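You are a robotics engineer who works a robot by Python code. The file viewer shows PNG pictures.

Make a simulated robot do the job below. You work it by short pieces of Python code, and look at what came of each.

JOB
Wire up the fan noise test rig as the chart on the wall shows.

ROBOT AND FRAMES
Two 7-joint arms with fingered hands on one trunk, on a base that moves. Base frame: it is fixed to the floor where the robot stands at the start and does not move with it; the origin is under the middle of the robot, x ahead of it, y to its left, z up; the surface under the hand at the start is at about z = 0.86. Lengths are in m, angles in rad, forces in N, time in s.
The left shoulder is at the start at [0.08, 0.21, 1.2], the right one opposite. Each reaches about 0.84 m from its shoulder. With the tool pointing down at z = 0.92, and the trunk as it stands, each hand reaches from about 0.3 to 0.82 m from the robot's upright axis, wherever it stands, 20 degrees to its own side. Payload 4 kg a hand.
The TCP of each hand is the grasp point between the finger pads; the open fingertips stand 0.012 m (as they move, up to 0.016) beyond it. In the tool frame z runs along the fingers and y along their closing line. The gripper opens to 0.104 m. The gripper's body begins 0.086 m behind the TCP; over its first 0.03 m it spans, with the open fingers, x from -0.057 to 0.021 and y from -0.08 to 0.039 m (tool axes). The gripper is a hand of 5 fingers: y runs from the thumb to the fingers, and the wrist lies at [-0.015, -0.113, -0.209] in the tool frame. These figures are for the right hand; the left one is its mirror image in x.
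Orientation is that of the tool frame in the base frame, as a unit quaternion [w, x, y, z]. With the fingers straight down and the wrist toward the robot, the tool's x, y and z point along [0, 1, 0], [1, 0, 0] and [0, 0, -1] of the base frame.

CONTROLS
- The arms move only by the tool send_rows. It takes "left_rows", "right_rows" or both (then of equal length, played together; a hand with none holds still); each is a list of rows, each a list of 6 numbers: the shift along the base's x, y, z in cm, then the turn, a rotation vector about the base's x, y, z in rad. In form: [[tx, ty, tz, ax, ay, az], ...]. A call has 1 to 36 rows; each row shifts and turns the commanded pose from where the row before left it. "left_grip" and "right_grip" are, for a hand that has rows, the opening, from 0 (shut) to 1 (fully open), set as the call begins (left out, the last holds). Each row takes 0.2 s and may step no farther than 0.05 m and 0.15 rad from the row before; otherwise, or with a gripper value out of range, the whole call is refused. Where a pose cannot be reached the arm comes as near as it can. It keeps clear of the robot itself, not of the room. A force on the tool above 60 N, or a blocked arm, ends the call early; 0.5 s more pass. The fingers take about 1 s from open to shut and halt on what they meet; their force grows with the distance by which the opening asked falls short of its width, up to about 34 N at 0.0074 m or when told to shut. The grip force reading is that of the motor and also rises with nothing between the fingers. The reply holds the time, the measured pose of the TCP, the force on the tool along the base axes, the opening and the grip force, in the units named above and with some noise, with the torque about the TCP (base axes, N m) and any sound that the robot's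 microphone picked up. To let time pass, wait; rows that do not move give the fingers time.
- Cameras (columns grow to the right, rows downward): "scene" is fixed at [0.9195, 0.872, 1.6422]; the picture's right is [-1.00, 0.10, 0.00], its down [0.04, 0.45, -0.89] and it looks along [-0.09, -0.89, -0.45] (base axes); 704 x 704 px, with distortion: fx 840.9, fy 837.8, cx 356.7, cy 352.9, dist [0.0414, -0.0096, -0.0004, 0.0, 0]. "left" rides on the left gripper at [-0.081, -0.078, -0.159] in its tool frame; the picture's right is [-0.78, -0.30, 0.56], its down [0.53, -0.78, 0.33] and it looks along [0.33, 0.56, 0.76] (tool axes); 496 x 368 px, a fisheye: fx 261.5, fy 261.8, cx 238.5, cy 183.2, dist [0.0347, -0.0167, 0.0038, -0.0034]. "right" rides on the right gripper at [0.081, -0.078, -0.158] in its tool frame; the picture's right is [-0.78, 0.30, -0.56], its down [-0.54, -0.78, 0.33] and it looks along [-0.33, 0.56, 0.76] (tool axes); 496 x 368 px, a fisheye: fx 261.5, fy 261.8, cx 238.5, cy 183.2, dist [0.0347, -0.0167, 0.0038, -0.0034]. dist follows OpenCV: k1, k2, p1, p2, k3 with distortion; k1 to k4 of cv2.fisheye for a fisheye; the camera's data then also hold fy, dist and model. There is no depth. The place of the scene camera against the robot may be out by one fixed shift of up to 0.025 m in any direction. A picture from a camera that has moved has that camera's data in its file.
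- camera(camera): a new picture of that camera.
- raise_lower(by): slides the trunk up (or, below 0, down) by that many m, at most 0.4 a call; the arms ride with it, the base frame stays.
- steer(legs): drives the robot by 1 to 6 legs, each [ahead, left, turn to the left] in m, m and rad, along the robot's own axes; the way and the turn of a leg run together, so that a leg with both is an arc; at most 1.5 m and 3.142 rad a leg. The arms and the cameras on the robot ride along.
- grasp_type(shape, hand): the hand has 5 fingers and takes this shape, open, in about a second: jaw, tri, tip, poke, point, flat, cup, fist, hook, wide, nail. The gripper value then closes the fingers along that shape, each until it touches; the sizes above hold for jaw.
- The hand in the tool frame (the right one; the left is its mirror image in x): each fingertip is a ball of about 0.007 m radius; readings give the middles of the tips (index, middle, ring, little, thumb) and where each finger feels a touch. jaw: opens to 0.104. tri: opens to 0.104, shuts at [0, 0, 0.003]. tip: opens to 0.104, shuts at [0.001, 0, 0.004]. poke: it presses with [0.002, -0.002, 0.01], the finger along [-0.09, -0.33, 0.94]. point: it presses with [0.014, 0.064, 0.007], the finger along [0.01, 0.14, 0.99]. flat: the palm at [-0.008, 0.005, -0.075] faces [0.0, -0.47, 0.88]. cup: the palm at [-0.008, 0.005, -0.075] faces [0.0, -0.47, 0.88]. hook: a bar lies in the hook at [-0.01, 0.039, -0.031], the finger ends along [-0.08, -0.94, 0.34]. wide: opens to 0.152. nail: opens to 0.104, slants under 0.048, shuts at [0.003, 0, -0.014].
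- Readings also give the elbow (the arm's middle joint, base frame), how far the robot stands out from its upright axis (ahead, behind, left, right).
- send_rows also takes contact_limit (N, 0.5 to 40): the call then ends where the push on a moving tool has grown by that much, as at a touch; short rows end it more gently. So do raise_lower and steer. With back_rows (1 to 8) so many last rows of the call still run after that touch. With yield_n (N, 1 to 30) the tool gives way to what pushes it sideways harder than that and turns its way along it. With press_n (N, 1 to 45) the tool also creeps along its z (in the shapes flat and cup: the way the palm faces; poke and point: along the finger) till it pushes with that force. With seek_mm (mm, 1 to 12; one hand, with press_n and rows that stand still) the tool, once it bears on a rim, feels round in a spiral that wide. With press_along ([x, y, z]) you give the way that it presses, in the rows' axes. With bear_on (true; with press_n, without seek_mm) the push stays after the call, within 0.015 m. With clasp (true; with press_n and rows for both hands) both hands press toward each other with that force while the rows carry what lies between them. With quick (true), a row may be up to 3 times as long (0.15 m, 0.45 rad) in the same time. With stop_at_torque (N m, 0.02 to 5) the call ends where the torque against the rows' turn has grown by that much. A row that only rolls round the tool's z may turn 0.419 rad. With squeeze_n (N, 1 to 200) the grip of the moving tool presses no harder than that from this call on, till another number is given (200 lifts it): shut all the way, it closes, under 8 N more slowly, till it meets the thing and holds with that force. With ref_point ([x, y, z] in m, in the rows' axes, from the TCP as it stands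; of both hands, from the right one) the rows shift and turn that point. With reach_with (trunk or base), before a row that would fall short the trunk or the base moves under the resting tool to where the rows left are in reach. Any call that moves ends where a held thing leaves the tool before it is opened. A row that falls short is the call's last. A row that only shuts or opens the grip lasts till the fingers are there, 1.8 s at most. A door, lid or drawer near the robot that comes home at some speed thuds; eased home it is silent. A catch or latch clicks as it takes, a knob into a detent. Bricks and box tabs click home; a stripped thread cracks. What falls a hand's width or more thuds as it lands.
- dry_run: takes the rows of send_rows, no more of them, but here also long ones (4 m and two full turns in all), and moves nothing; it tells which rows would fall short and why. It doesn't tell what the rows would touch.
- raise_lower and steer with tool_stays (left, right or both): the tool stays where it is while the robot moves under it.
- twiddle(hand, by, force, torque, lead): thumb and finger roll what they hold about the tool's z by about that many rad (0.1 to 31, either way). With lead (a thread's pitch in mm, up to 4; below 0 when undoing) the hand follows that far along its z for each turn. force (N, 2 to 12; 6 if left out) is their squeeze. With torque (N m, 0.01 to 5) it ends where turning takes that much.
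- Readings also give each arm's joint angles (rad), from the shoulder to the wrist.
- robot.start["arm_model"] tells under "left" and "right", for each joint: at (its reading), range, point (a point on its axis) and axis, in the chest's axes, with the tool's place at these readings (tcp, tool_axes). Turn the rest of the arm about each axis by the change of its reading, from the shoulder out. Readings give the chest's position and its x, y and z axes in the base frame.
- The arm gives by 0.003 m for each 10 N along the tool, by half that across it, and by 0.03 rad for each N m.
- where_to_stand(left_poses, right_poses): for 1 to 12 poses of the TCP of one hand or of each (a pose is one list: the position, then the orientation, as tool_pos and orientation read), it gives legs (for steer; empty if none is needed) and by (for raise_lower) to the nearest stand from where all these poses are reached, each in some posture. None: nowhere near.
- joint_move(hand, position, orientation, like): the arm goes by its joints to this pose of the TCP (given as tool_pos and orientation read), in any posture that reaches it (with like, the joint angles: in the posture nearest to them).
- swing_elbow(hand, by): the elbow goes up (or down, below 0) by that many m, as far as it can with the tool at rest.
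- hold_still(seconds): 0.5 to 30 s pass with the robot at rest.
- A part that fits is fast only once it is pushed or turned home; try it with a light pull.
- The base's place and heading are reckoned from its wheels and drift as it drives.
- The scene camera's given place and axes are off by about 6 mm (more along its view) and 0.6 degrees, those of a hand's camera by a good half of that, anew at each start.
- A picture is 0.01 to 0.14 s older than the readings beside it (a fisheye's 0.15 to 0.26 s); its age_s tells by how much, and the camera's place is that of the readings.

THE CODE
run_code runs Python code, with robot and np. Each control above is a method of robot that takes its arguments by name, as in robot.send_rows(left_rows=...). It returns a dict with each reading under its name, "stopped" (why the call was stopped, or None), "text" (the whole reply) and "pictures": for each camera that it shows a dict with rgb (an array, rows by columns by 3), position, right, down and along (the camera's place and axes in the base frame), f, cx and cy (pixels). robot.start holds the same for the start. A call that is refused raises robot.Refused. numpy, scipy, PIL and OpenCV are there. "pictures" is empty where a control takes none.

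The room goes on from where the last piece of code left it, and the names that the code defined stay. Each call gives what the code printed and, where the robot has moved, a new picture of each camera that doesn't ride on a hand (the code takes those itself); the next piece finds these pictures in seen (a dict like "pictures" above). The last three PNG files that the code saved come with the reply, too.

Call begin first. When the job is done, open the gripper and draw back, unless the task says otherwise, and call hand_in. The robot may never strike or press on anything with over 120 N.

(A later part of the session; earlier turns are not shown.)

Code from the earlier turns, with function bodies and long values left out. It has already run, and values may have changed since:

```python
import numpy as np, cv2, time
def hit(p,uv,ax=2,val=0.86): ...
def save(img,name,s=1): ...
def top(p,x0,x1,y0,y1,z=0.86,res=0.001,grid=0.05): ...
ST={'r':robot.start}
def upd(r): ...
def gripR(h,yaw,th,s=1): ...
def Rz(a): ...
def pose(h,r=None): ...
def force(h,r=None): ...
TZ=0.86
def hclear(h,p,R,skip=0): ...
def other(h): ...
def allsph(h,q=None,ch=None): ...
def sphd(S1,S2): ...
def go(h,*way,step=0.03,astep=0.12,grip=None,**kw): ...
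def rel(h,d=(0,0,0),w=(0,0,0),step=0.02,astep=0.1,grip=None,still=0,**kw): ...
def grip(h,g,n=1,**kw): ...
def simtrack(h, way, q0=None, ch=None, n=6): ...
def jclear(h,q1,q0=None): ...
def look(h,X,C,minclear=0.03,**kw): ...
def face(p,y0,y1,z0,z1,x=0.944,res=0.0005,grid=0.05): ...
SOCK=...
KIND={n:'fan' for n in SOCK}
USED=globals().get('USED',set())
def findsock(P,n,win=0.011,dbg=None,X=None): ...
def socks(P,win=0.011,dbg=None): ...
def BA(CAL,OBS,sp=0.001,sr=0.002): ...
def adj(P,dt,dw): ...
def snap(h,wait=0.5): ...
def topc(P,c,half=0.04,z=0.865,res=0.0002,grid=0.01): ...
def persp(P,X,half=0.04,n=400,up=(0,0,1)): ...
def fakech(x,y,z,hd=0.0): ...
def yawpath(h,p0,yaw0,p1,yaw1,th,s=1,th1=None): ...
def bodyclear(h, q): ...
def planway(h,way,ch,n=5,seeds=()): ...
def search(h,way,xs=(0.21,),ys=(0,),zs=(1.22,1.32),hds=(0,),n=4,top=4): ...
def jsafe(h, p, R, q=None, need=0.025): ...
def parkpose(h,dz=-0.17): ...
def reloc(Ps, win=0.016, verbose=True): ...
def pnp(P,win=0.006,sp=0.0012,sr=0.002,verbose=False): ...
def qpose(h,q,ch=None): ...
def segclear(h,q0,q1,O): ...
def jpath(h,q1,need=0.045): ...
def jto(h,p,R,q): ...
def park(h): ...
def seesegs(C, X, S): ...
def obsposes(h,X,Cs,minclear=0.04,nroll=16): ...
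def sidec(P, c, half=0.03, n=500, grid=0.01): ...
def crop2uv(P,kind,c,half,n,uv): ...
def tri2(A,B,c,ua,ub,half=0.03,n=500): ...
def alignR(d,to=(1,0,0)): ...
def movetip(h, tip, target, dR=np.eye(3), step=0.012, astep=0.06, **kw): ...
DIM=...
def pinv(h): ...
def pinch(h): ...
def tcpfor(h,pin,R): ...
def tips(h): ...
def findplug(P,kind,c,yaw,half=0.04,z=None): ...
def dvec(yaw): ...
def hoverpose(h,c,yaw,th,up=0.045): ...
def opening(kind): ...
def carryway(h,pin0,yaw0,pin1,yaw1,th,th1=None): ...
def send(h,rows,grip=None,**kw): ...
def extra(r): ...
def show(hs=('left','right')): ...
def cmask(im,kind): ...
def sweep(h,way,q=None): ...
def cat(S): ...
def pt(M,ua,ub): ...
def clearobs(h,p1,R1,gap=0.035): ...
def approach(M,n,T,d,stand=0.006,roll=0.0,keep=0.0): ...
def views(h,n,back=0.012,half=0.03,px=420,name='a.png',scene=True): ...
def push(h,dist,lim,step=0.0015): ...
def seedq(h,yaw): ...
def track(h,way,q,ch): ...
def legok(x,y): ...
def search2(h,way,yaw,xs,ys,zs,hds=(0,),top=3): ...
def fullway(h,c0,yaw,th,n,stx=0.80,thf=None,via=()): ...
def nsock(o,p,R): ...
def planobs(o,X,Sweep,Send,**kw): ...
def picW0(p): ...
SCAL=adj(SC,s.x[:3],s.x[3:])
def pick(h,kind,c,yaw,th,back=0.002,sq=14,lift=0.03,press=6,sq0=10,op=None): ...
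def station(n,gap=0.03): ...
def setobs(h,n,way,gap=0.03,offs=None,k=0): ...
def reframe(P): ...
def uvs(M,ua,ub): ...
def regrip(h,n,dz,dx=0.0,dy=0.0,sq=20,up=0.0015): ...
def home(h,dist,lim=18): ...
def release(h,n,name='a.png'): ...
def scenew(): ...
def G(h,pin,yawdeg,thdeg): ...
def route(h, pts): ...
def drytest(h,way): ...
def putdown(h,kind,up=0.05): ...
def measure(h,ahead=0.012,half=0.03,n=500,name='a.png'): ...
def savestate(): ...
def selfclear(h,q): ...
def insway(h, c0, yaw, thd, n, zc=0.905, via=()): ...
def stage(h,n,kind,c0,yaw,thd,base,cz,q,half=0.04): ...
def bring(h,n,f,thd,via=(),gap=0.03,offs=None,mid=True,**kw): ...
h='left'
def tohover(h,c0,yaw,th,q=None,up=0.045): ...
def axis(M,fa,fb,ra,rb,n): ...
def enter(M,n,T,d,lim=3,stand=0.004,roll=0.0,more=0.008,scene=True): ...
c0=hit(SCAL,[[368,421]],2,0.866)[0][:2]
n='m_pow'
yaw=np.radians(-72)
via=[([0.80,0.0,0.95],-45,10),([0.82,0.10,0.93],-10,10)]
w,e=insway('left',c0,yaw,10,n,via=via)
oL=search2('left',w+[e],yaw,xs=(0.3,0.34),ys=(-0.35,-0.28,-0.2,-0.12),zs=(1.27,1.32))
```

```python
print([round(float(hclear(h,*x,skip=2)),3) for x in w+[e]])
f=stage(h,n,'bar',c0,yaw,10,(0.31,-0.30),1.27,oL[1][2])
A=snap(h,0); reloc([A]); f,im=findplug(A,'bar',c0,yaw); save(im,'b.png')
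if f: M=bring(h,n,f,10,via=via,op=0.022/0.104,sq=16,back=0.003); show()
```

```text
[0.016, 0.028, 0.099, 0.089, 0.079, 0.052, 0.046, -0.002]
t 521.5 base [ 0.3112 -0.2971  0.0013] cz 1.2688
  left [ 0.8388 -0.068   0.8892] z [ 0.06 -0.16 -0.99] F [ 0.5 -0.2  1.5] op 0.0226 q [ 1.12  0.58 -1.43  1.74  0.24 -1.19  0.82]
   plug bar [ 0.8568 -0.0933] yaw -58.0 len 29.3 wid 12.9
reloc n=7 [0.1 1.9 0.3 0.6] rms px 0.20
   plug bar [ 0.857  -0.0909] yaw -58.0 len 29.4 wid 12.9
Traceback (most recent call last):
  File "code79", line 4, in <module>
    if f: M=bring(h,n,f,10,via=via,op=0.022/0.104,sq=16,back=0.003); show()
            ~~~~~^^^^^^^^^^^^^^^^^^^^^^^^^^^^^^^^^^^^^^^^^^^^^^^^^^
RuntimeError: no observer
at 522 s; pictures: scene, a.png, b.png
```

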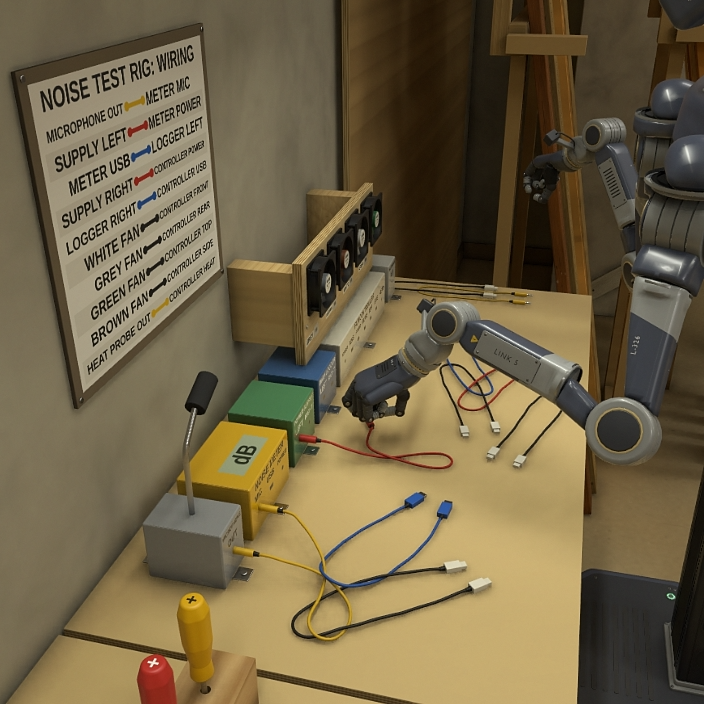

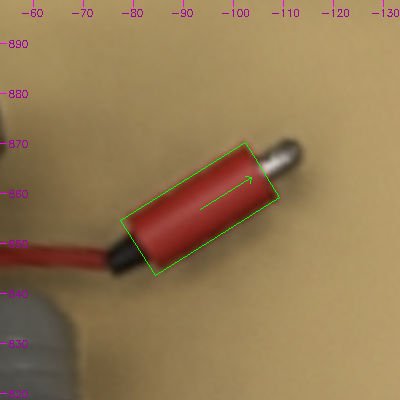

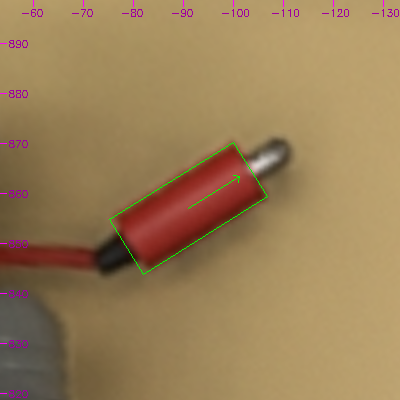

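```python
lib26=r'''
def bring(h,n,f,thd,via=(),offs=None,late=False,**kw):
    kind=KIND[n]; cen,yw=f; w,e=insway(h,cen,yw,thd,n,via=via)
    if not drytest(h,w+[e]): return None
    if not late:
        try: setobs(h,n,w+[e],offs=offs)
        except RuntimeError: late=True
    if late:
        g=sphd(cat(sweep(h,[pose(h)]+w)),allsph(other(h))); assert g>0.03,g
    if not pick(h,kind,cen,yw,np.radians(thd),**kw): return None
    r=go(h,*w[2:-1],step=0.02,astep=0.1)
    if r['stopped']: return None
    A=snap(h,0.5); tips(h)
    if len(socks(A,0.012))>=3: reloc([A],win=0.012)
    r=go(h,w[-1],step=0.012)
    if late: setobs(h,n,[w[-1],e],offs=offs)
    return measure(h)
def seat(h,n,N=18,sq=22,rows=10):
    grip(h,0.0,squeeze_n=sq)
    for k in range(2):
        r=send(h,[[0.]*6]*rows,press_n=N,press_along=[1,0,0]); tips(h)
        if 'snap' in str(r.get('heard','')) or r['stopped']: break
    return 'snap' in str(r.get('heard',''))
def release(h,n,name='a.png'):
    rel(h,[-0.006,0,0],step=0.002)
    grip(h,(DIM[KIND[n]]['W']+0.010)/0.104,n=1)
    rel(h,[-0.008,0,0.025],step=0.01); rel(h,[-0.08,0,0.035],step=0.03); USED.add(n); savestate()
    A=snap(h); B=snap(other(h),0); c=SOCK[n]-[0.012,0,0]
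    save(np.hstack([persp(A,c,0.035,300),sidec(B,c,0.03,300)]),name)
'''
open('lib26.py','w').write(lib26); exec(lib26)
M=bring(h,n,f,10,via=via,op=0.022/0.104,sq=16,back=0.003,late=True); show()
```

```text
[stopped in row 5 (left hand): contact]
   touch [(-1.8, 8.9, -9.3), None, None, None, (0.3, -10.5, -11.1)] op 0.0097 gf 8.7 F [0.1 0.2 5.6] pinch [ 0.8563 -0.088   0.8677] 
   touch [(-2.0, 3.6, -10.6), None, None, None, (-2.2, -7.3, -13.5)] op 0.0066 gf 6.8 F [0.1 0.3 0.5] pinch [ 0.8553 -0.0892  0.8957] 
   touch [(-0.8, 4.0, -10.1), None, None, None, (-3.4, -7.5, -13.5)] op 0.0066 gf 6.9 F [ 0.1 -0.4 -0.1] pinch [0.8467 0.1222 0.9036] 
  obs 17 4.52 [ 0.71   -0.0533  1.0124] [-0.02  0.97  0.24] [-0.2   0.45 -0.54  1.4   1.26 -1.14  2.26] (-0.1, 0.34, 0.13) (60, 90) socks 2
   touch [(-0.8, 4.6, -9.9), None, None, None, (-1.7, -7.3, -13.1)] op 0.0065 gf 7.4 F [ 0.4 -0.1  0. ] pinch [0.8834 0.1223 0.9029] 
   sockets seen 0 3 c [0.8954 0.1223 0.8999]
t 540.8 base [ 0.3113 -0.2953  0.0019] cz 1.2685
  left [0.8829 0.1243 0.8881] z [ 0.17 -0.   -0.98] F [ 0.4 -0.1  0. ] op 0.0065 q [ 0.73  0.77 -0.96  1.22 -0.06 -1.62  1.73]
  right [ 0.7091 -0.0543  1.0131] z [-0.02  0.97  0.24] F [-0.2 -0.4 -0. ] op 0.024 q [-0.14  0.47 -0.64  1.4   1.29 -1.1   2.27]
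at 541 s; pictures: scene, a.png
```

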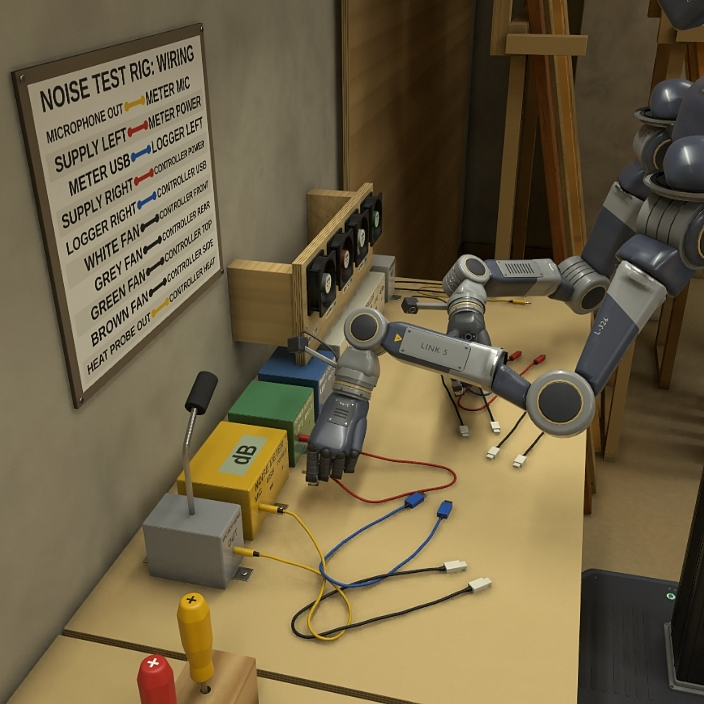

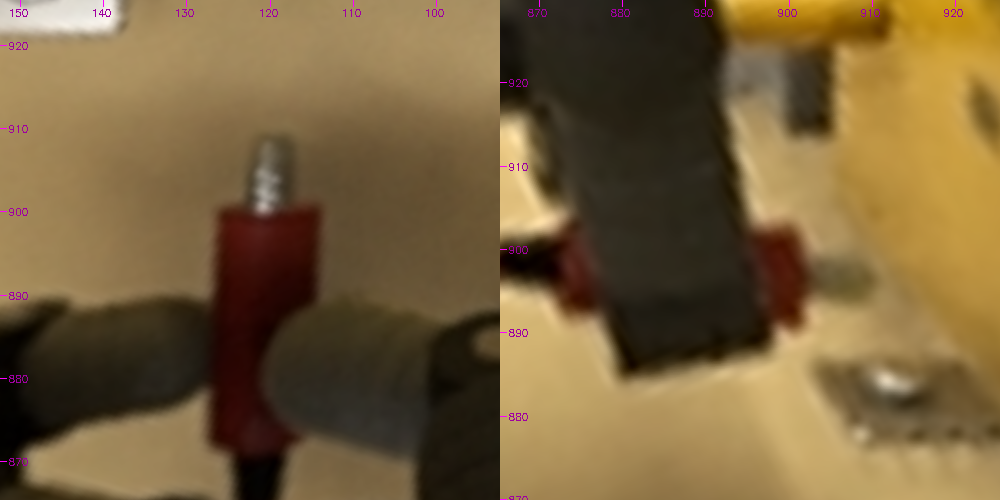

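```python
T,d=axis(M,(270,209),(803,276),(259,448),(558,266),n)
V=enter(M,n,T,d,scene=False)
```

```text
pt [0.9005 0.1205 0.8978] [array([1.1, 0. ]), array([0.3, 0.4])]
   pt [0.8717 0.1215 0.8986] [array([0.8, 0.1]), array([0.2, 0.4])]
   pitch -1.6 yaw -2.1 new tilt 11.6 clear 0.025
   observer aside 0.00 gap 0.052
   arrival error [-2.4 -0.2  0.6]
   [stopped in row 11 (left hand): contact]
   moved [ 8.5  0.1 -1.9]
   touch [(-2.8, 4.6, -10.9), None, None, None, (-5.3, -7.7, -10.6)] op 0.0052 gf 12.0 F [-0.1 -0.9 -0.5] pinch [0.9158 0.1225 0.9036]
at 545 s; pictures: scene, a.png
```

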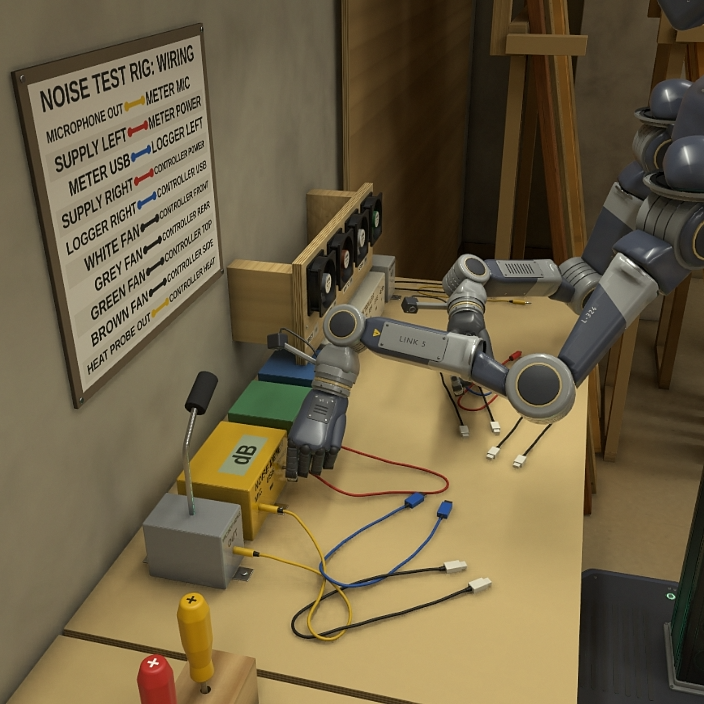

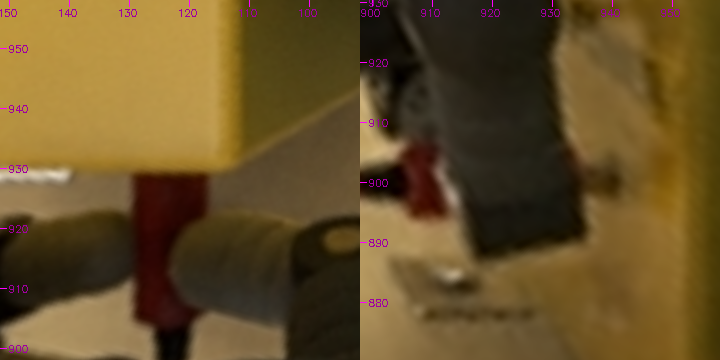

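```python
rel(h,[0,-0.001,0],still=1)
r=send(h,[[0.]*6]*6,press_n=5,press_along=[1,0,0]); tips(h)
V=views(h,n,px=360,scene=False)
```

```text
touch [(-1.0, 4.4, -10.0), None, None, None, (-1.6, -7.2, -11.1)] op 0.0046 gf 16.0 F [-3.3  0.  -0.2] pinch [0.9186 0.1211 0.9048]
at 548 s; pictures: scene, a.png
```

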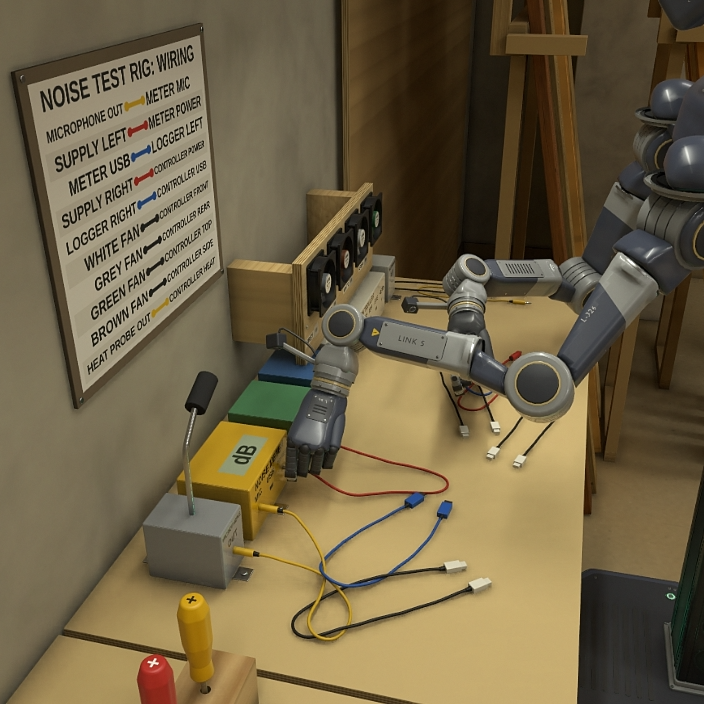

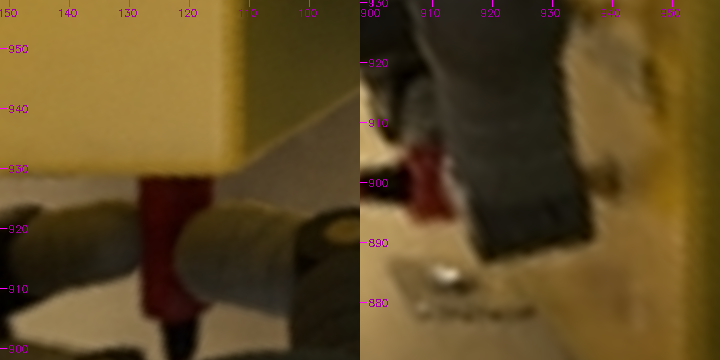

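```python
r=send(h,[[0.]*6]*7,0.0,squeeze_n=22,press_n=10,press_along=[1,0,0]); tips(h)
V=views(h,n,px=360,scene=False)
```

```text
touch [(-2.2, 4.5, -11.3), None, None, None, (-2.8, -6.3, -10.9)] op 0.0037 gf 22.0 F [-7.  -0.2 -0.5] pinch [0.9214 0.1219 0.9056]
at 550 s; pictures: scene, a.png
```

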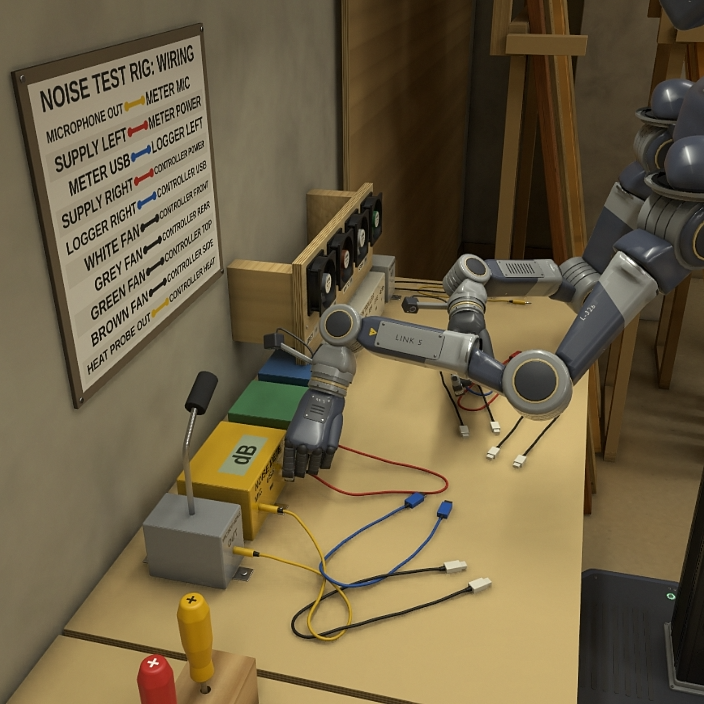

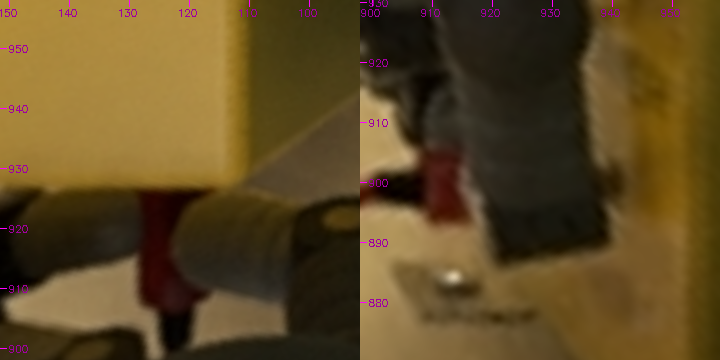

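```python
rel(h,[-0.003,0,0],step=0.002)
regrip(h,n,-0.0045,dx=-0.001,up=0.001)
ok=seat(h,n)
if ok: release(h,n)
else: V=views(h,n,px=360,scene=False)
```

```text
touch [(-3.7, 4.8, -14.5), None, None, None, (-3.5, -6.8, -15.1)] op 0.0065 gf 20.1 F [-0.5 -0.2  0.1] pinch [0.9207 0.1224 0.901 ] 
   touch [(-4.4, 4.1, -13.9), None, None, None, (-3.7, -6.9, -16.4)] op 0.0059 gf 20.5 F [-1.5  0.1 -0.2] pinch [0.9208 0.1214 0.9005] 
   touch [(-4.5, 4.8, -14.6), None, None, None, (1.5, -6.1, -16.9)] op 0.0059 gf 21.9 F [-13.4   0.9   0.2] pinch [0.9255 0.1236 0.9009] 
   touch [(-3.0, 5.0, -14.0), None, None, None, (1.3, -6.5, -16.9)] op 0.0058 gf 21.7 F [-17.1   0.6   0.7] pinch [0.9265 0.1231 0.9006]
at 561 s; pictures: scene, a.png
```

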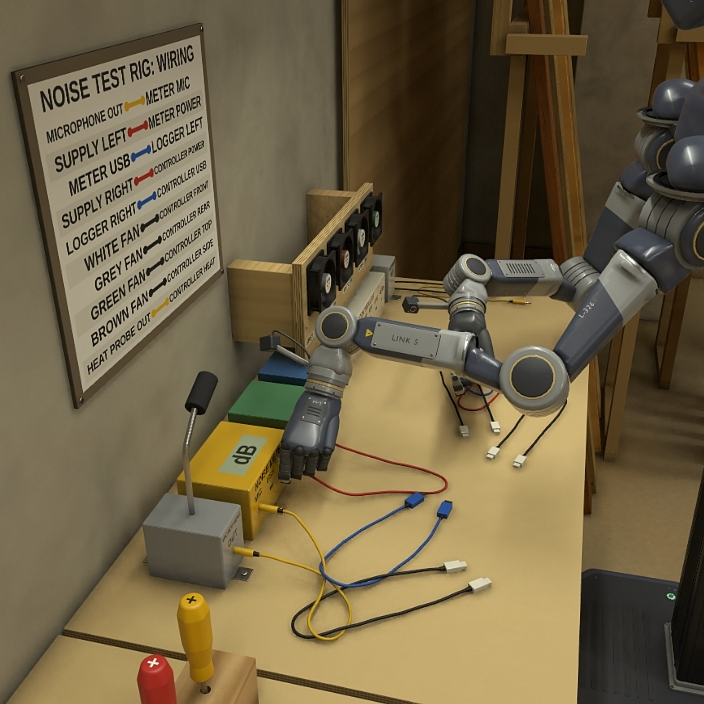

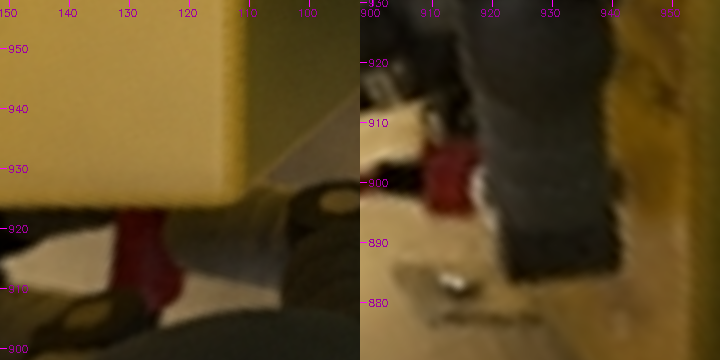

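```python
rel(h,[-0.005,0,0],step=0.002); tips(h)
p,R=pose(h); movetip(h,pinch(h),pinch(h)+[0,-0.003,0],Rz(np.radians(5)),step=0.002,astep=0.03); tips(h)
r=send(h,[[0.]*6]*10,press_n=16,press_along=[1,0,0]); tips(h)
V=views(h,n,px=360,scene=False)
```

```text
touch [(-4.4, 5.7, -13.9), None, None, None, (0.9, -6.2, -16.7)] op 0.0056 gf 22.4 F [-10.7   0.9   0.2] pinch [0.9261 0.1238 0.901 ] 
   touch [(-4.1, 4.1, -14.7), None, None, None, (-0.4, -6.4, -16.1)] op 0.0059 gf 21.6 F [-7.6  2.9 -0.8] pinch [0.9267 0.1198 0.9016] 
   [heard: snap]
   touch [(-4.4, 5.7, -14.3), None, None, None, (1.9, -6.6, -16.7)] op 0.0059 gf 22.1 F [-12.6   2.9   0. ] pinch [0.9309 0.1208 0.9019] HEARD snap
at 566 s; pictures: scene, a.png
```

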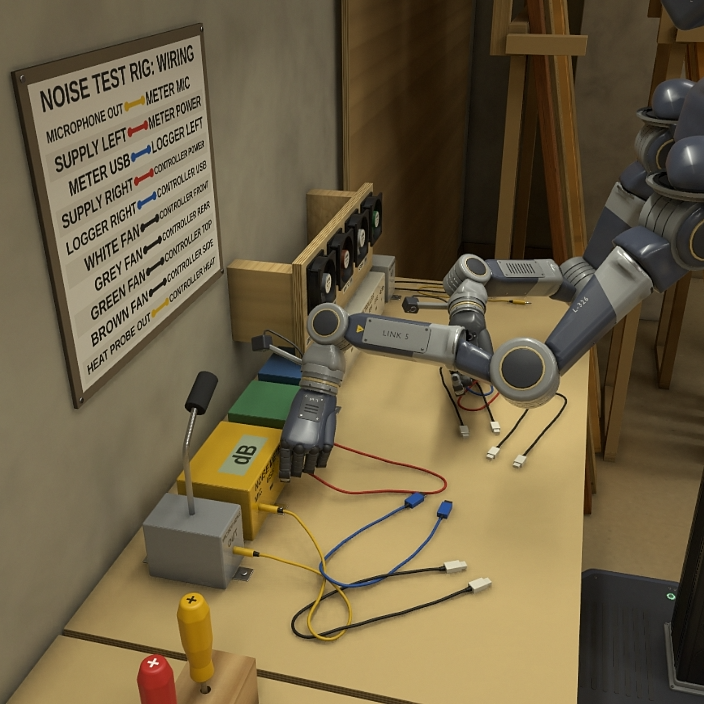

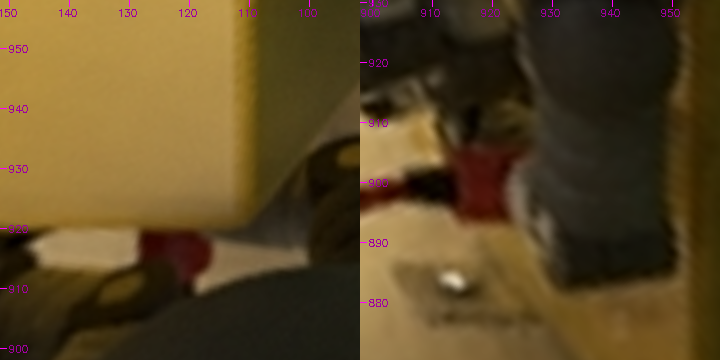

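```python
lib27=r'''
def unload(h):
    for k in range(4):
        F=force(h)[0]
        if F>-2.5: break
        rel(h,[max(F*0.0007,-0.008),0,0],step=0.003,still=2)
def release(h,n,name='a.png'):
    unload(h)
    grip(h,(DIM[KIND[n]]['W']+0.010)/0.104,n=1)
    rel(h,[-0.008,0,0.025],step=0.01); rel(h,[-0.08,0,0.035],step=0.03); USED.add(n); savestate()
    A=snap(h); B=snap(other(h),0); c=SOCK[n]-[0.012,0,0]
    save(np.hstack([persp(A,c,0.035,300),sidec(B,c,0.03,300)]),name)
def seat(h,n,N=17,sq=22,rows=10,dy=0.0015,yawd=4):
    sg=1 if h=='left' else -1
    grip(h,0.0,squeeze_n=sq)
    send(h,[[0.]*6]*3,press_n=5,press_along=[1,0,0])
    if dy or yawd: movetip(h,pinch(h),pinch(h)+[0,-sg*dy,0],Rz(sg*np.radians(yawd)),step=0.002,astep=0.04)
    for k in range(2):
        r=send(h,[[0.]*6]*rows,press_n=N,press_along=[1,0,0]); tips(h)
        if 'heard' in r or r['stopped']: break
    return 'snap' in str(r.get('heard',''))
'''
open('lib27.py','w').write(lib27); exec(lib27)
release(h,n,'b.png')
rel('right',[-0.02,-0.2,0.06],step=0.045)
go(h,G(h,[0.72,0.17,0.99],-90,20),step=0.04); A=snap(h)
save(top(A,0.58,0.96,-0.05,0.45,z=0.863,res=0.0006),'a.png')
```

```text
at 577 s; pictures: scene, b.png, a.png
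```

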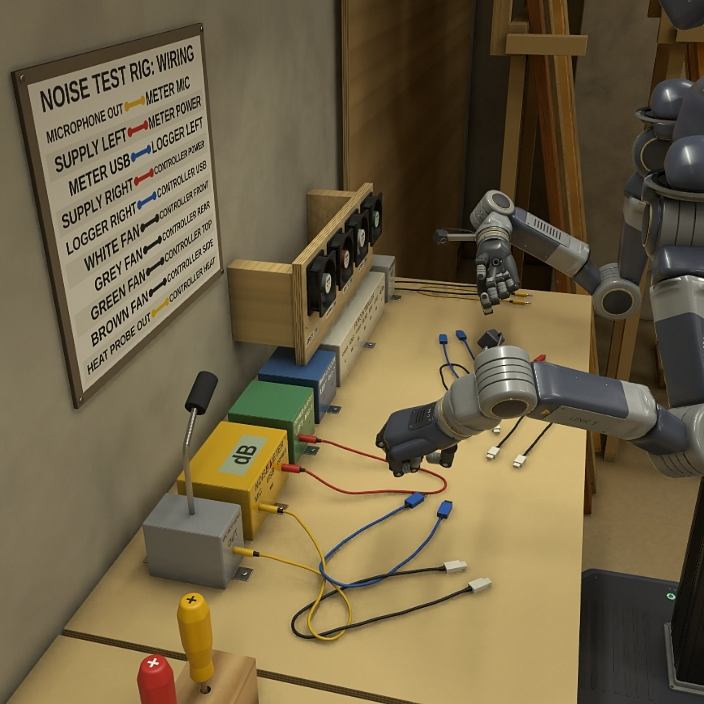

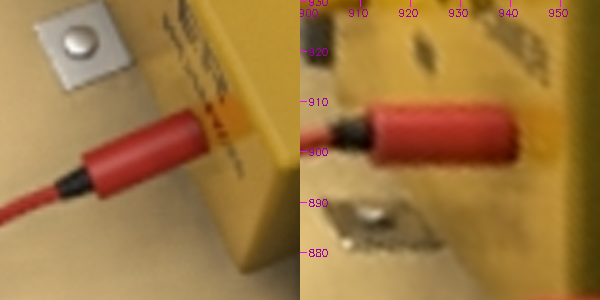

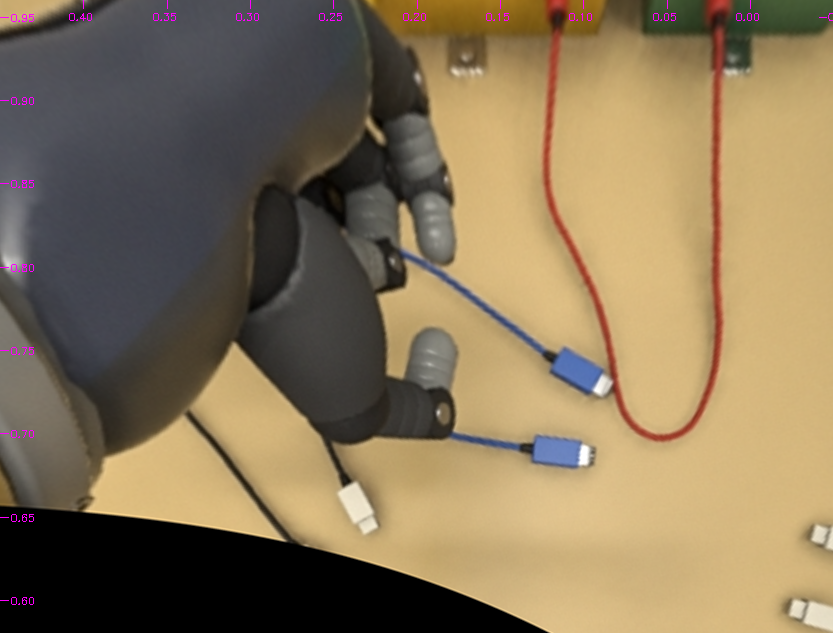

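```python
go(h,G(h,[0.76,0.42,0.96],-90,20),step=0.04); A=snap(h)
save(np.hstack([top(A,0.62,0.96,0.15,0.45,z=0.865,res=0.00045),cv2.resize(scenew()['rgb'][490:660,240:410],(756,756),interpolation=cv2.INTER_CUBIC)]),'a.png')
```

```text
[left hand out of reach, approached as far as the arm can: row 6 (row 6: joint 4 at its end (1 is at the shoulder); short by 0.023 m and 0.0 rad)]
   SHORT left 0.0593 0.011
at 580 s; pictures: scene, a.png
```

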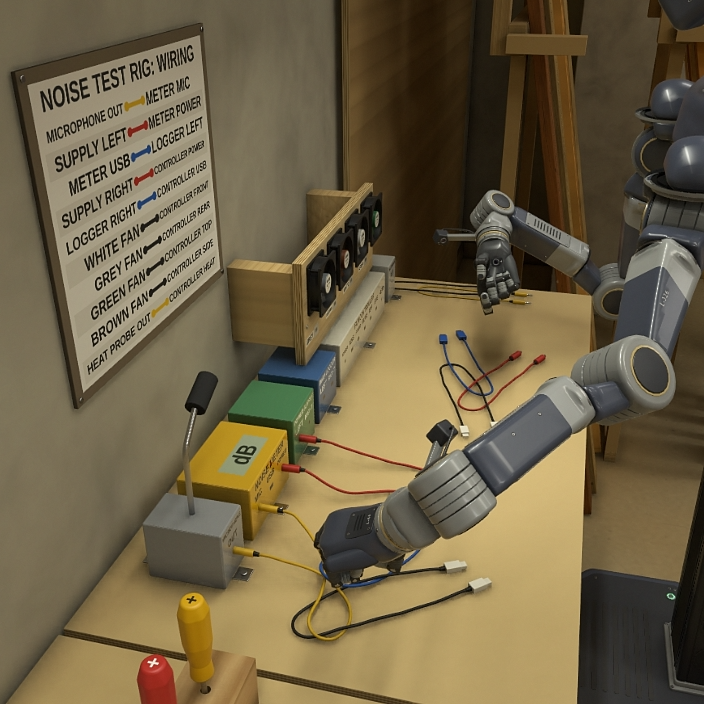

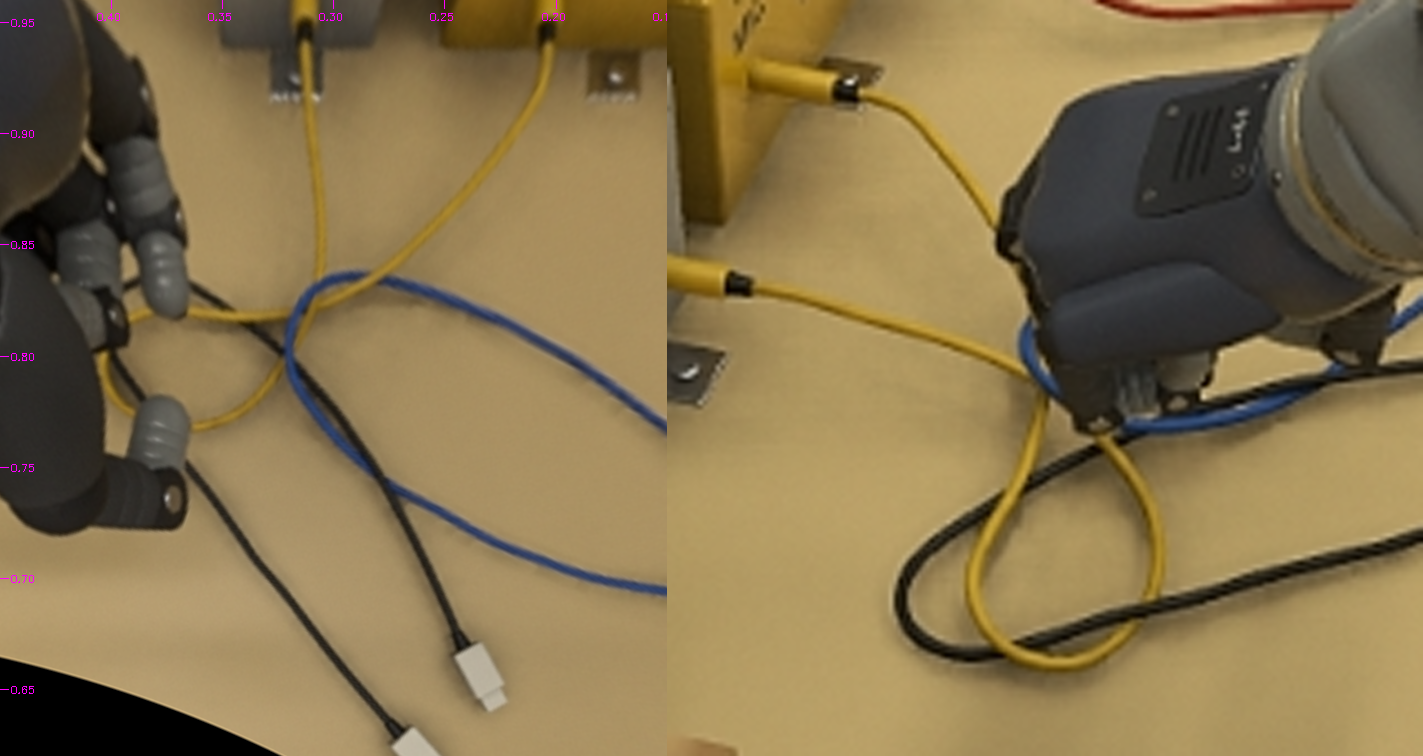

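```python
go(h,G(h,[0.72,0.17,1.0],-90,15),step=0.04)
c0=[0.738,0.104]; yaw=np.radians(-120)
wD=route(h,[([0.738,0.104,0.867],-120,10),([0.738,0.104,0.90],-120,10),([0.78,0.0,0.98],-95,15),([0.82,-0.18,0.99],-85,15),([0.83,-0.30,0.95],-85,15),([0.83,-0.28,0.867],-80,10)])
oL=search2('left',wD,yaw,xs=(0.24,0.3),ys=(-0.4,-0.3,-0.2),zs=(1.27,1.33))
print([round(float(hclear(h,*x,skip=2)),3) for x in wD])
f=stage(h,None,'usb',c0,yaw,10,oL[0][1][:2],oL[0][1][2],oL[0][2]); print(drytest(h,wD))
```

```text
plan left 0.45 (0.24, -0.4, 1.27, 0.0) [ 1.12  1.07 -1.18  0.54  1.68 -1.24 -1.27] [ 0.59  0.8  -1.39  1.31  0.35 -0.99  1.04] m 0.51 q2 0.80 c 0.138
  plan left 0.45 (0.24, -0.3, 1.27, 0.0) [ 1.25  0.94 -1.34  1.02  1.53 -1.11 -0.91] [ 0.27  0.85 -1.34  1.18  0.29 -1.05  1.27] m 0.59 q2 0.85 c 0.146
  plan left 0.45 (0.24, -0.2, 1.27, 0.0) [ 1.26  0.85 -1.46  1.3   1.35 -1.   -0.59] [-0.1   0.94 -1.25  0.93  0.29 -1.06  1.41] m 0.60 q2 0.89 c 0.146
[0.016, 0.049, 0.115, 0.072, 0.059, 0.016]
t 592.2 base [ 0.2405 -0.4012  0.0009] cz 1.2702
  left [0.7419 0.138  0.8893] z [-0.08 -0.15 -0.99] F [-0.1 -0.   0.9] op 0.0234 q [ 0.95  1.2  -0.98  0.2   1.6  -1.35 -1.41]
   plug usb [0.7407 0.1066] yaw -120.0 len 29.3 wid 18.1
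True
at 593 s; pictures: scene, a.png
```

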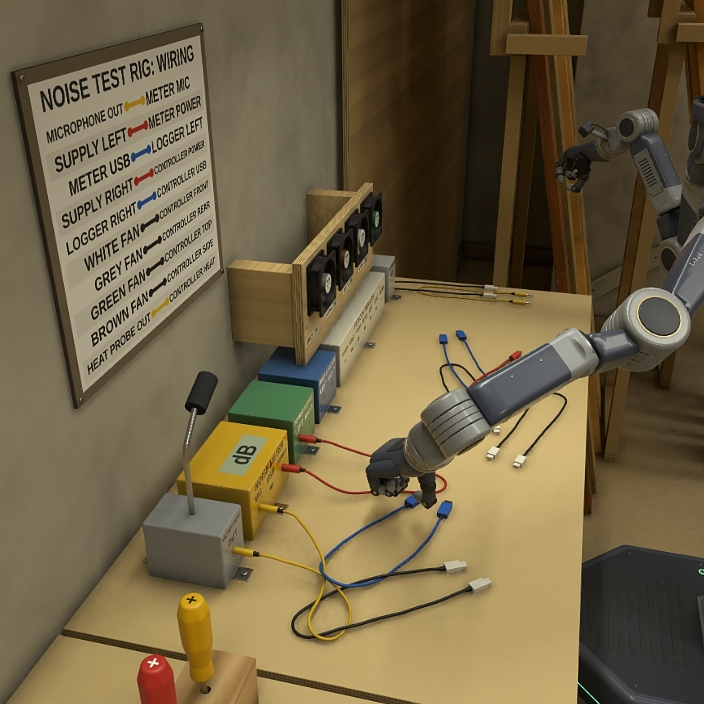

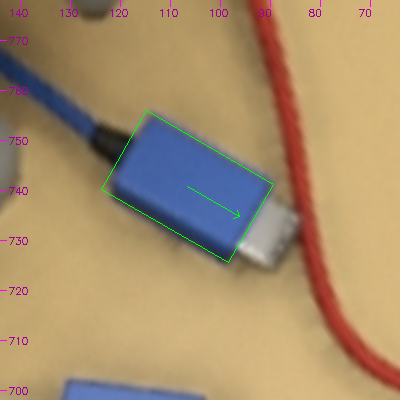

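```python
DIM['usb']=dict(L=0.028,W=0.016,H=0.008,T=0.010)
cen,yw=f
if pick(h,'usb',cen,yw,np.radians(10),back=0.004,op=0.024/0.104,sq=16):
    r=go(h,*wD[2:4],step=0.015,astep=0.08,contact_limit=3); tips(h)
A=snap(h); c=pinch(h)
save(np.hstack([persp(A,c,0.03,400),cv2.resize(scenew()['rgb'][450:660,250:460],(600,600),interpolation=cv2.INTER_CUBIC)[:400]]),'a.png')
```

```text
[stopped in row 5 (left hand): contact]
   odd touch height 0.8701546597379823
   touch [None, None, None, None, (2.0, -22.1, -7.2)] op 0.0231 gf 0.0 F [0.7 0.4 0.7] pinch [0.7432 0.1085 0.8702]
at 596 s; pictures: scene, a.png
```

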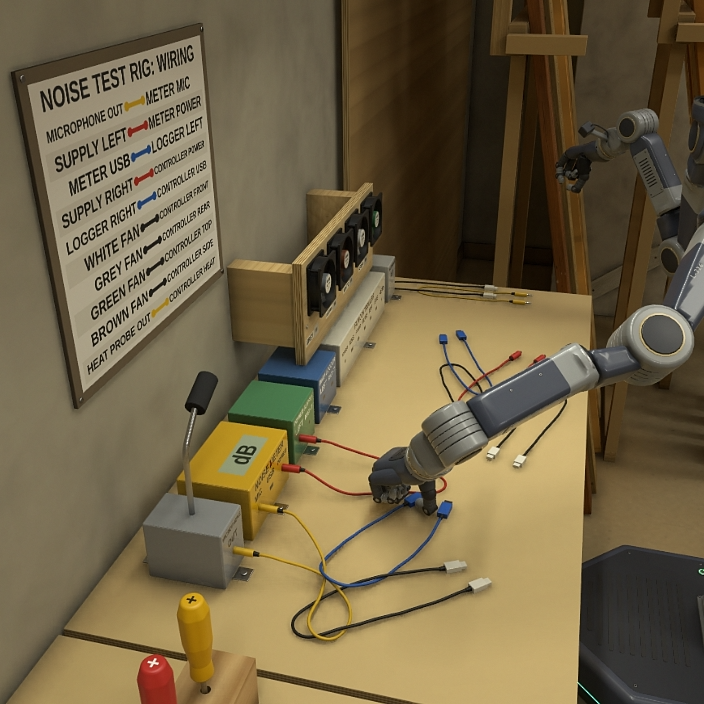

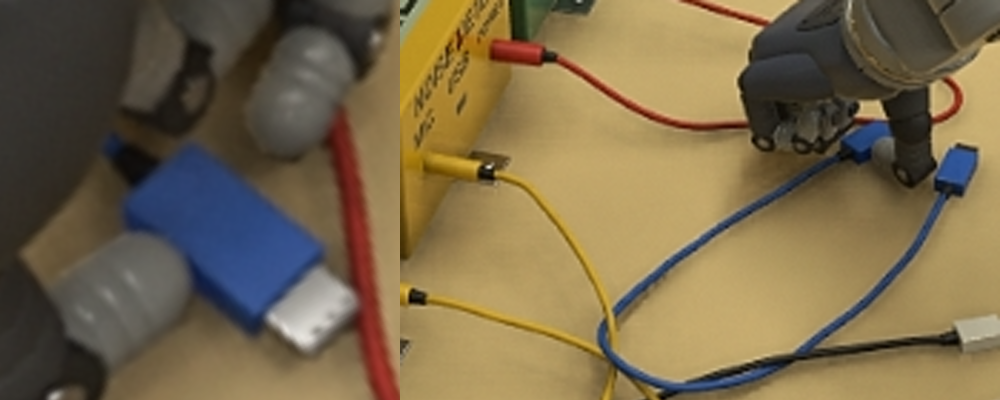

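```python
lib28=r'''
def closelift(h,op,sq=16,lift=0.03,press=6,sq0=10):
    grip(h,op,n=3,press_n=press,press_along=[0,0,-1])
    grip(h,0.0,n=2,squeeze_n=sq0,press_n=press,press_along=[0,0,-1]); tips(h)
    r=rel(h,[0,0,0.012],step=0.005,grip=0.0,squeeze_n=sq)
    if r['stopped']: tips(h); return False
    r=rel(h,[0,0,lift-0.012],step=0.01); tips(h)
    return not r['stopped'] and ST['r'].get(h+'_touch') is not None
def pick(h,kind,c,yaw,th,back=0.003,sq=16,lift=0.03,press=6,sq0=10,op=None):
    op=op or (DIM[kind]['W']+0.010)/0.104; R=gripR(h,yaw,th); z0=TZ+0.007+0.002*th/0.55; pin=np.array([c[0],c[1],z0])-back*dvec(yaw); t=tcpfor(h,pin,R)
    go(h,(t+[0,0,0.025],R),step=0.02,grip=op); go(h,(t+[0,0,0.008],R),step=0.01)
    r=rel(h,[0,0,-0.014],step=0.002,contact_limit=2.5); z=pinch(h)[2]
    if abs(z-z0)>0.0038: print('   odd touch height',z); tips(h); return False
    return closelift(h,op,sq,lift,press,sq0)
'''
open('lib28.py','w').write(lib28); exec(lib28)
if closelift(h,0.024/0.104):
    r=go(h,*wD[2:4],step=0.015,astep=0.08,contact_limit=3); tips(h)
A=snap(h); c=pinch(h)
save(np.hstack([persp(A,c,0.03,400),cv2.resize(scenew()['rgb'][470:660,250:500],(526,400),interpolation=cv2.INTER_CUBIC)]),'a.png')
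```

```text
touch [(-2.4, 10.4, -11.8), None, None, None, (-3.1, -10.3, -14.2)] op 0.0158 gf 9.7 F [ 1.5 -0.   5.9] pinch [0.7446 0.1075 0.8682] 
   touch [(-0.7, 6.4, -11.9), None, None, None, (-3.6, -9.0, -12.8)] op 0.0105 gf 7.2 F [ 0.2 -0.3  0.2] pinch [0.744  0.109  0.8939] 
   touch [(-1.4, 6.9, -11.4), None, None, None, (-3.3, -9.4, -12.6)] op 0.0105 gf 7.1 F [ 1.  -0.5  0. ] pinch [ 0.8185 -0.1807  0.9935]
at 615 s; pictures: scene, a.png
```

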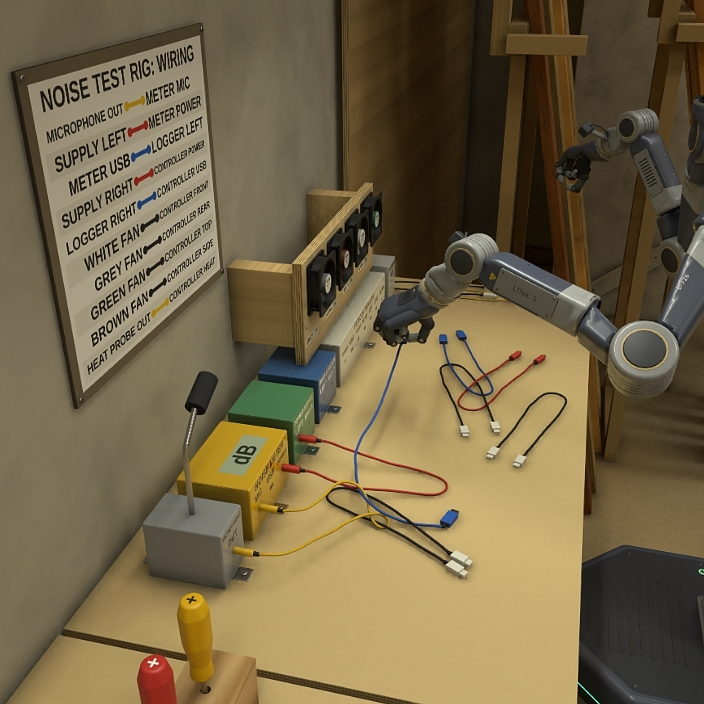

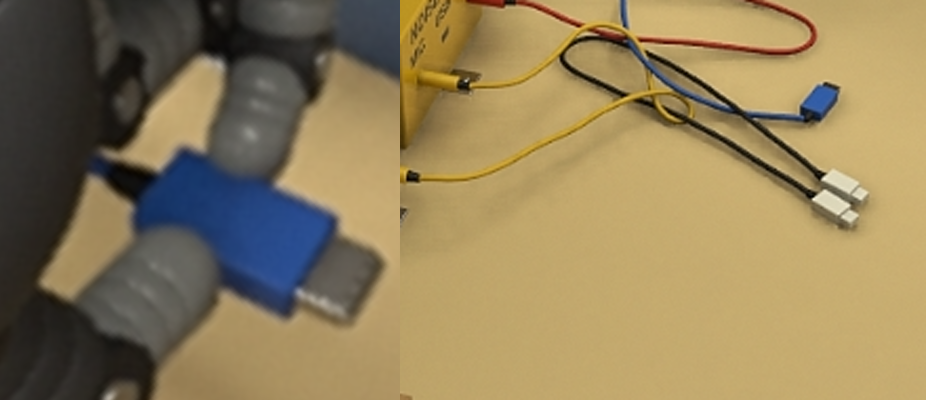

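```python
ims=[]
for pin in ([0.80,-0.27,1.04],[0.79,-0.35,1.07]):
    r=go(h,G(h,pin,-85,25),step=0.015,astep=0.08,contact_limit=2.5); tips(h)
    ims.append(cv2.resize(scenew()['rgb'][400:600,230:490],(780,600),interpolation=cv2.INTER_CUBIC))
    if r['stopped']: break
save(np.hstack(ims),'a.png')
```

```text
touch [(-0.6, 8.0, -12.3), None, None, None, (-2.3, -9.4, -12.9)] op 0.0105 gf 7.6 F [-0.2  0.8  0. ] pinch [ 0.8007 -0.2706  1.0397] 
   touch [(-0.7, 7.0, -12.4), None, None, None, (-3.3, -9.2, -13.3)] op 0.0104 gf 7.1 F [ 1.   0.7 -0.7] pinch [ 0.7889 -0.3512  1.0691]
at 624 s; pictures: scene, a.png
```

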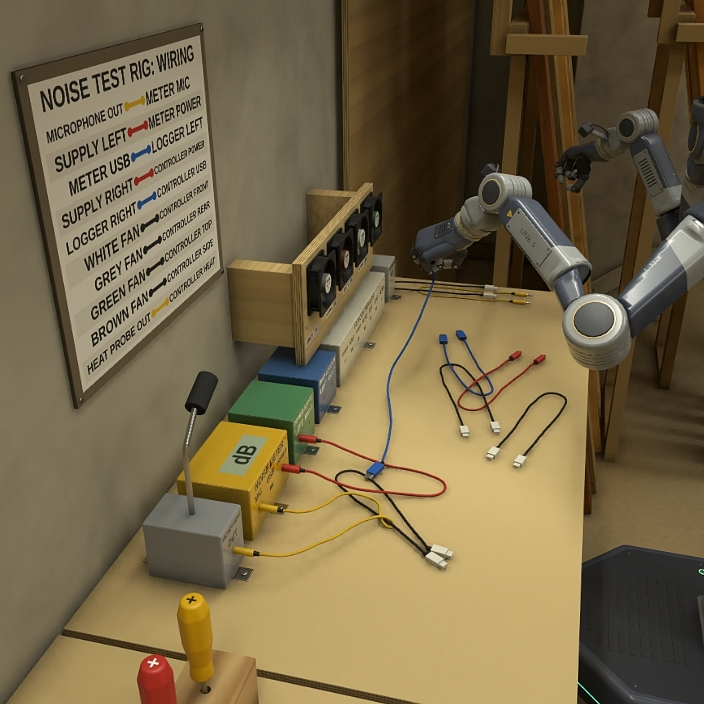

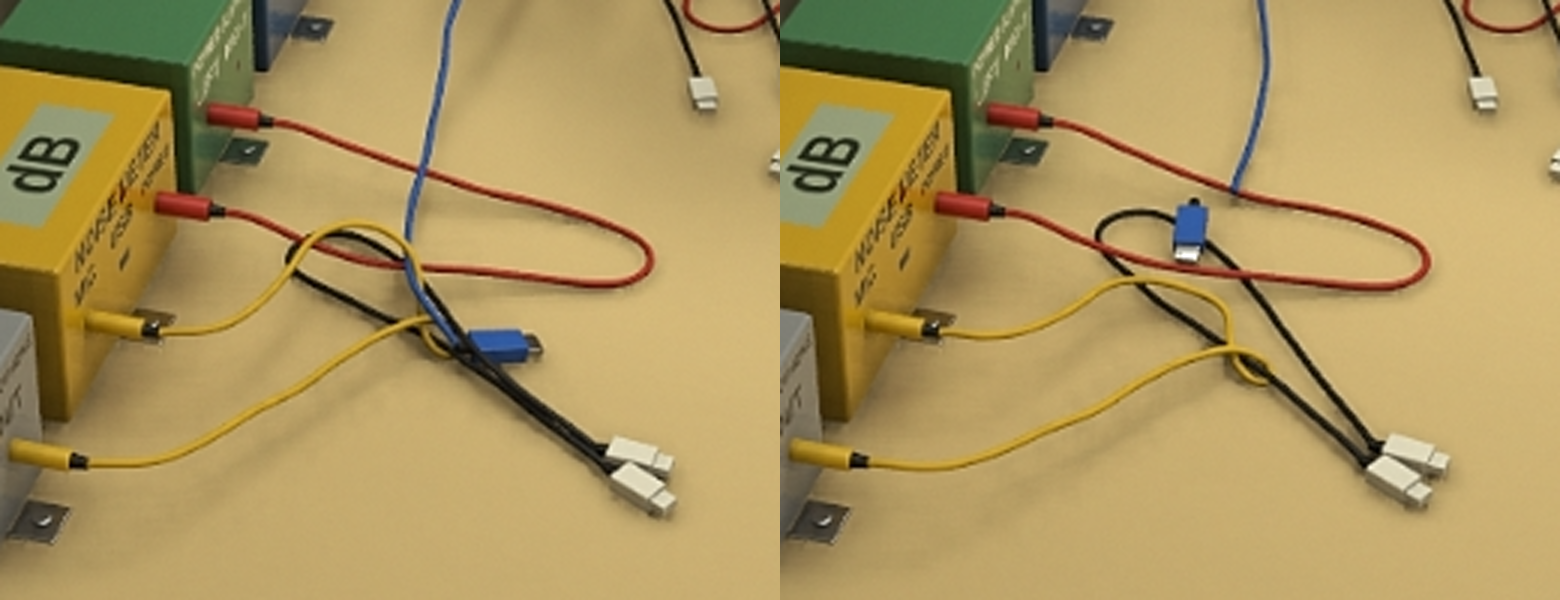

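```python
w=[G(h,[0.83,-0.43,1.06],-85,25),G(h,[0.83,-0.47,1.04],-85,25)]
print([round(float(hclear(h,*x,skip=2)),3) for x in w],sphd(cat(sweep(h,[pose(h)]+w)),allsph('right')))
if drytest(h,w): r=go(h,*w,step=0.015,astep=0.08,contact_limit=2.5); tips(h)
upd(robot.hold_still(seconds=0.5))
save(top(scenew(),0.55,0.96,-0.35,0.35,z=0.864,res=0.0008),'a.png')
n='m_usb'; st=station(n)
wC=route(h,[(pinch(h),-85,25),([0.74,-0.25,0.99],-80,15),([0.72,-0.05,0.96],-50,12),([0.76,0.15,0.94],-15,10),(st-[0.04,0,0],0,10),(st,0,10)]); e=G(h,SOCK[n]-[0.012,0,0],0,8)
print(drytest(h,wC+[e])); show(h)
```

```text
[0.062, 0.062] 0.32816193550554146
   touch [(-1.5, 6.6, -12.4), None, None, None, (-2.4, -9.3, -13.3)] op 0.0104 gf 6.7 F [0.  0.5 0.2] pinch [ 0.831  -0.4691  1.0396] 
   DRY left hand would fall short: row 9 (row 9: joint 4 at its end (1 is at the shoulder); short by 0.044 m and 0.035 rad; no clear posture reaches the last pose from here; it does with the base 0.071 m ahead and 0.071 to the left; with reach_with the robot looks fo
False
t 630.6 base [ 0.2405 -0.4011  0.0009] cz 1.2709
  left [ 0.8334 -0.4718  1.0252] z [ 0.04 -0.42 -0.91] F [0.1 0.4 0.3] op 0.0104 q [ 0.15  1.06 -1.12  1.3   0.56 -1.16  1.22]
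at 631 s; pictures: scene, a.png
```

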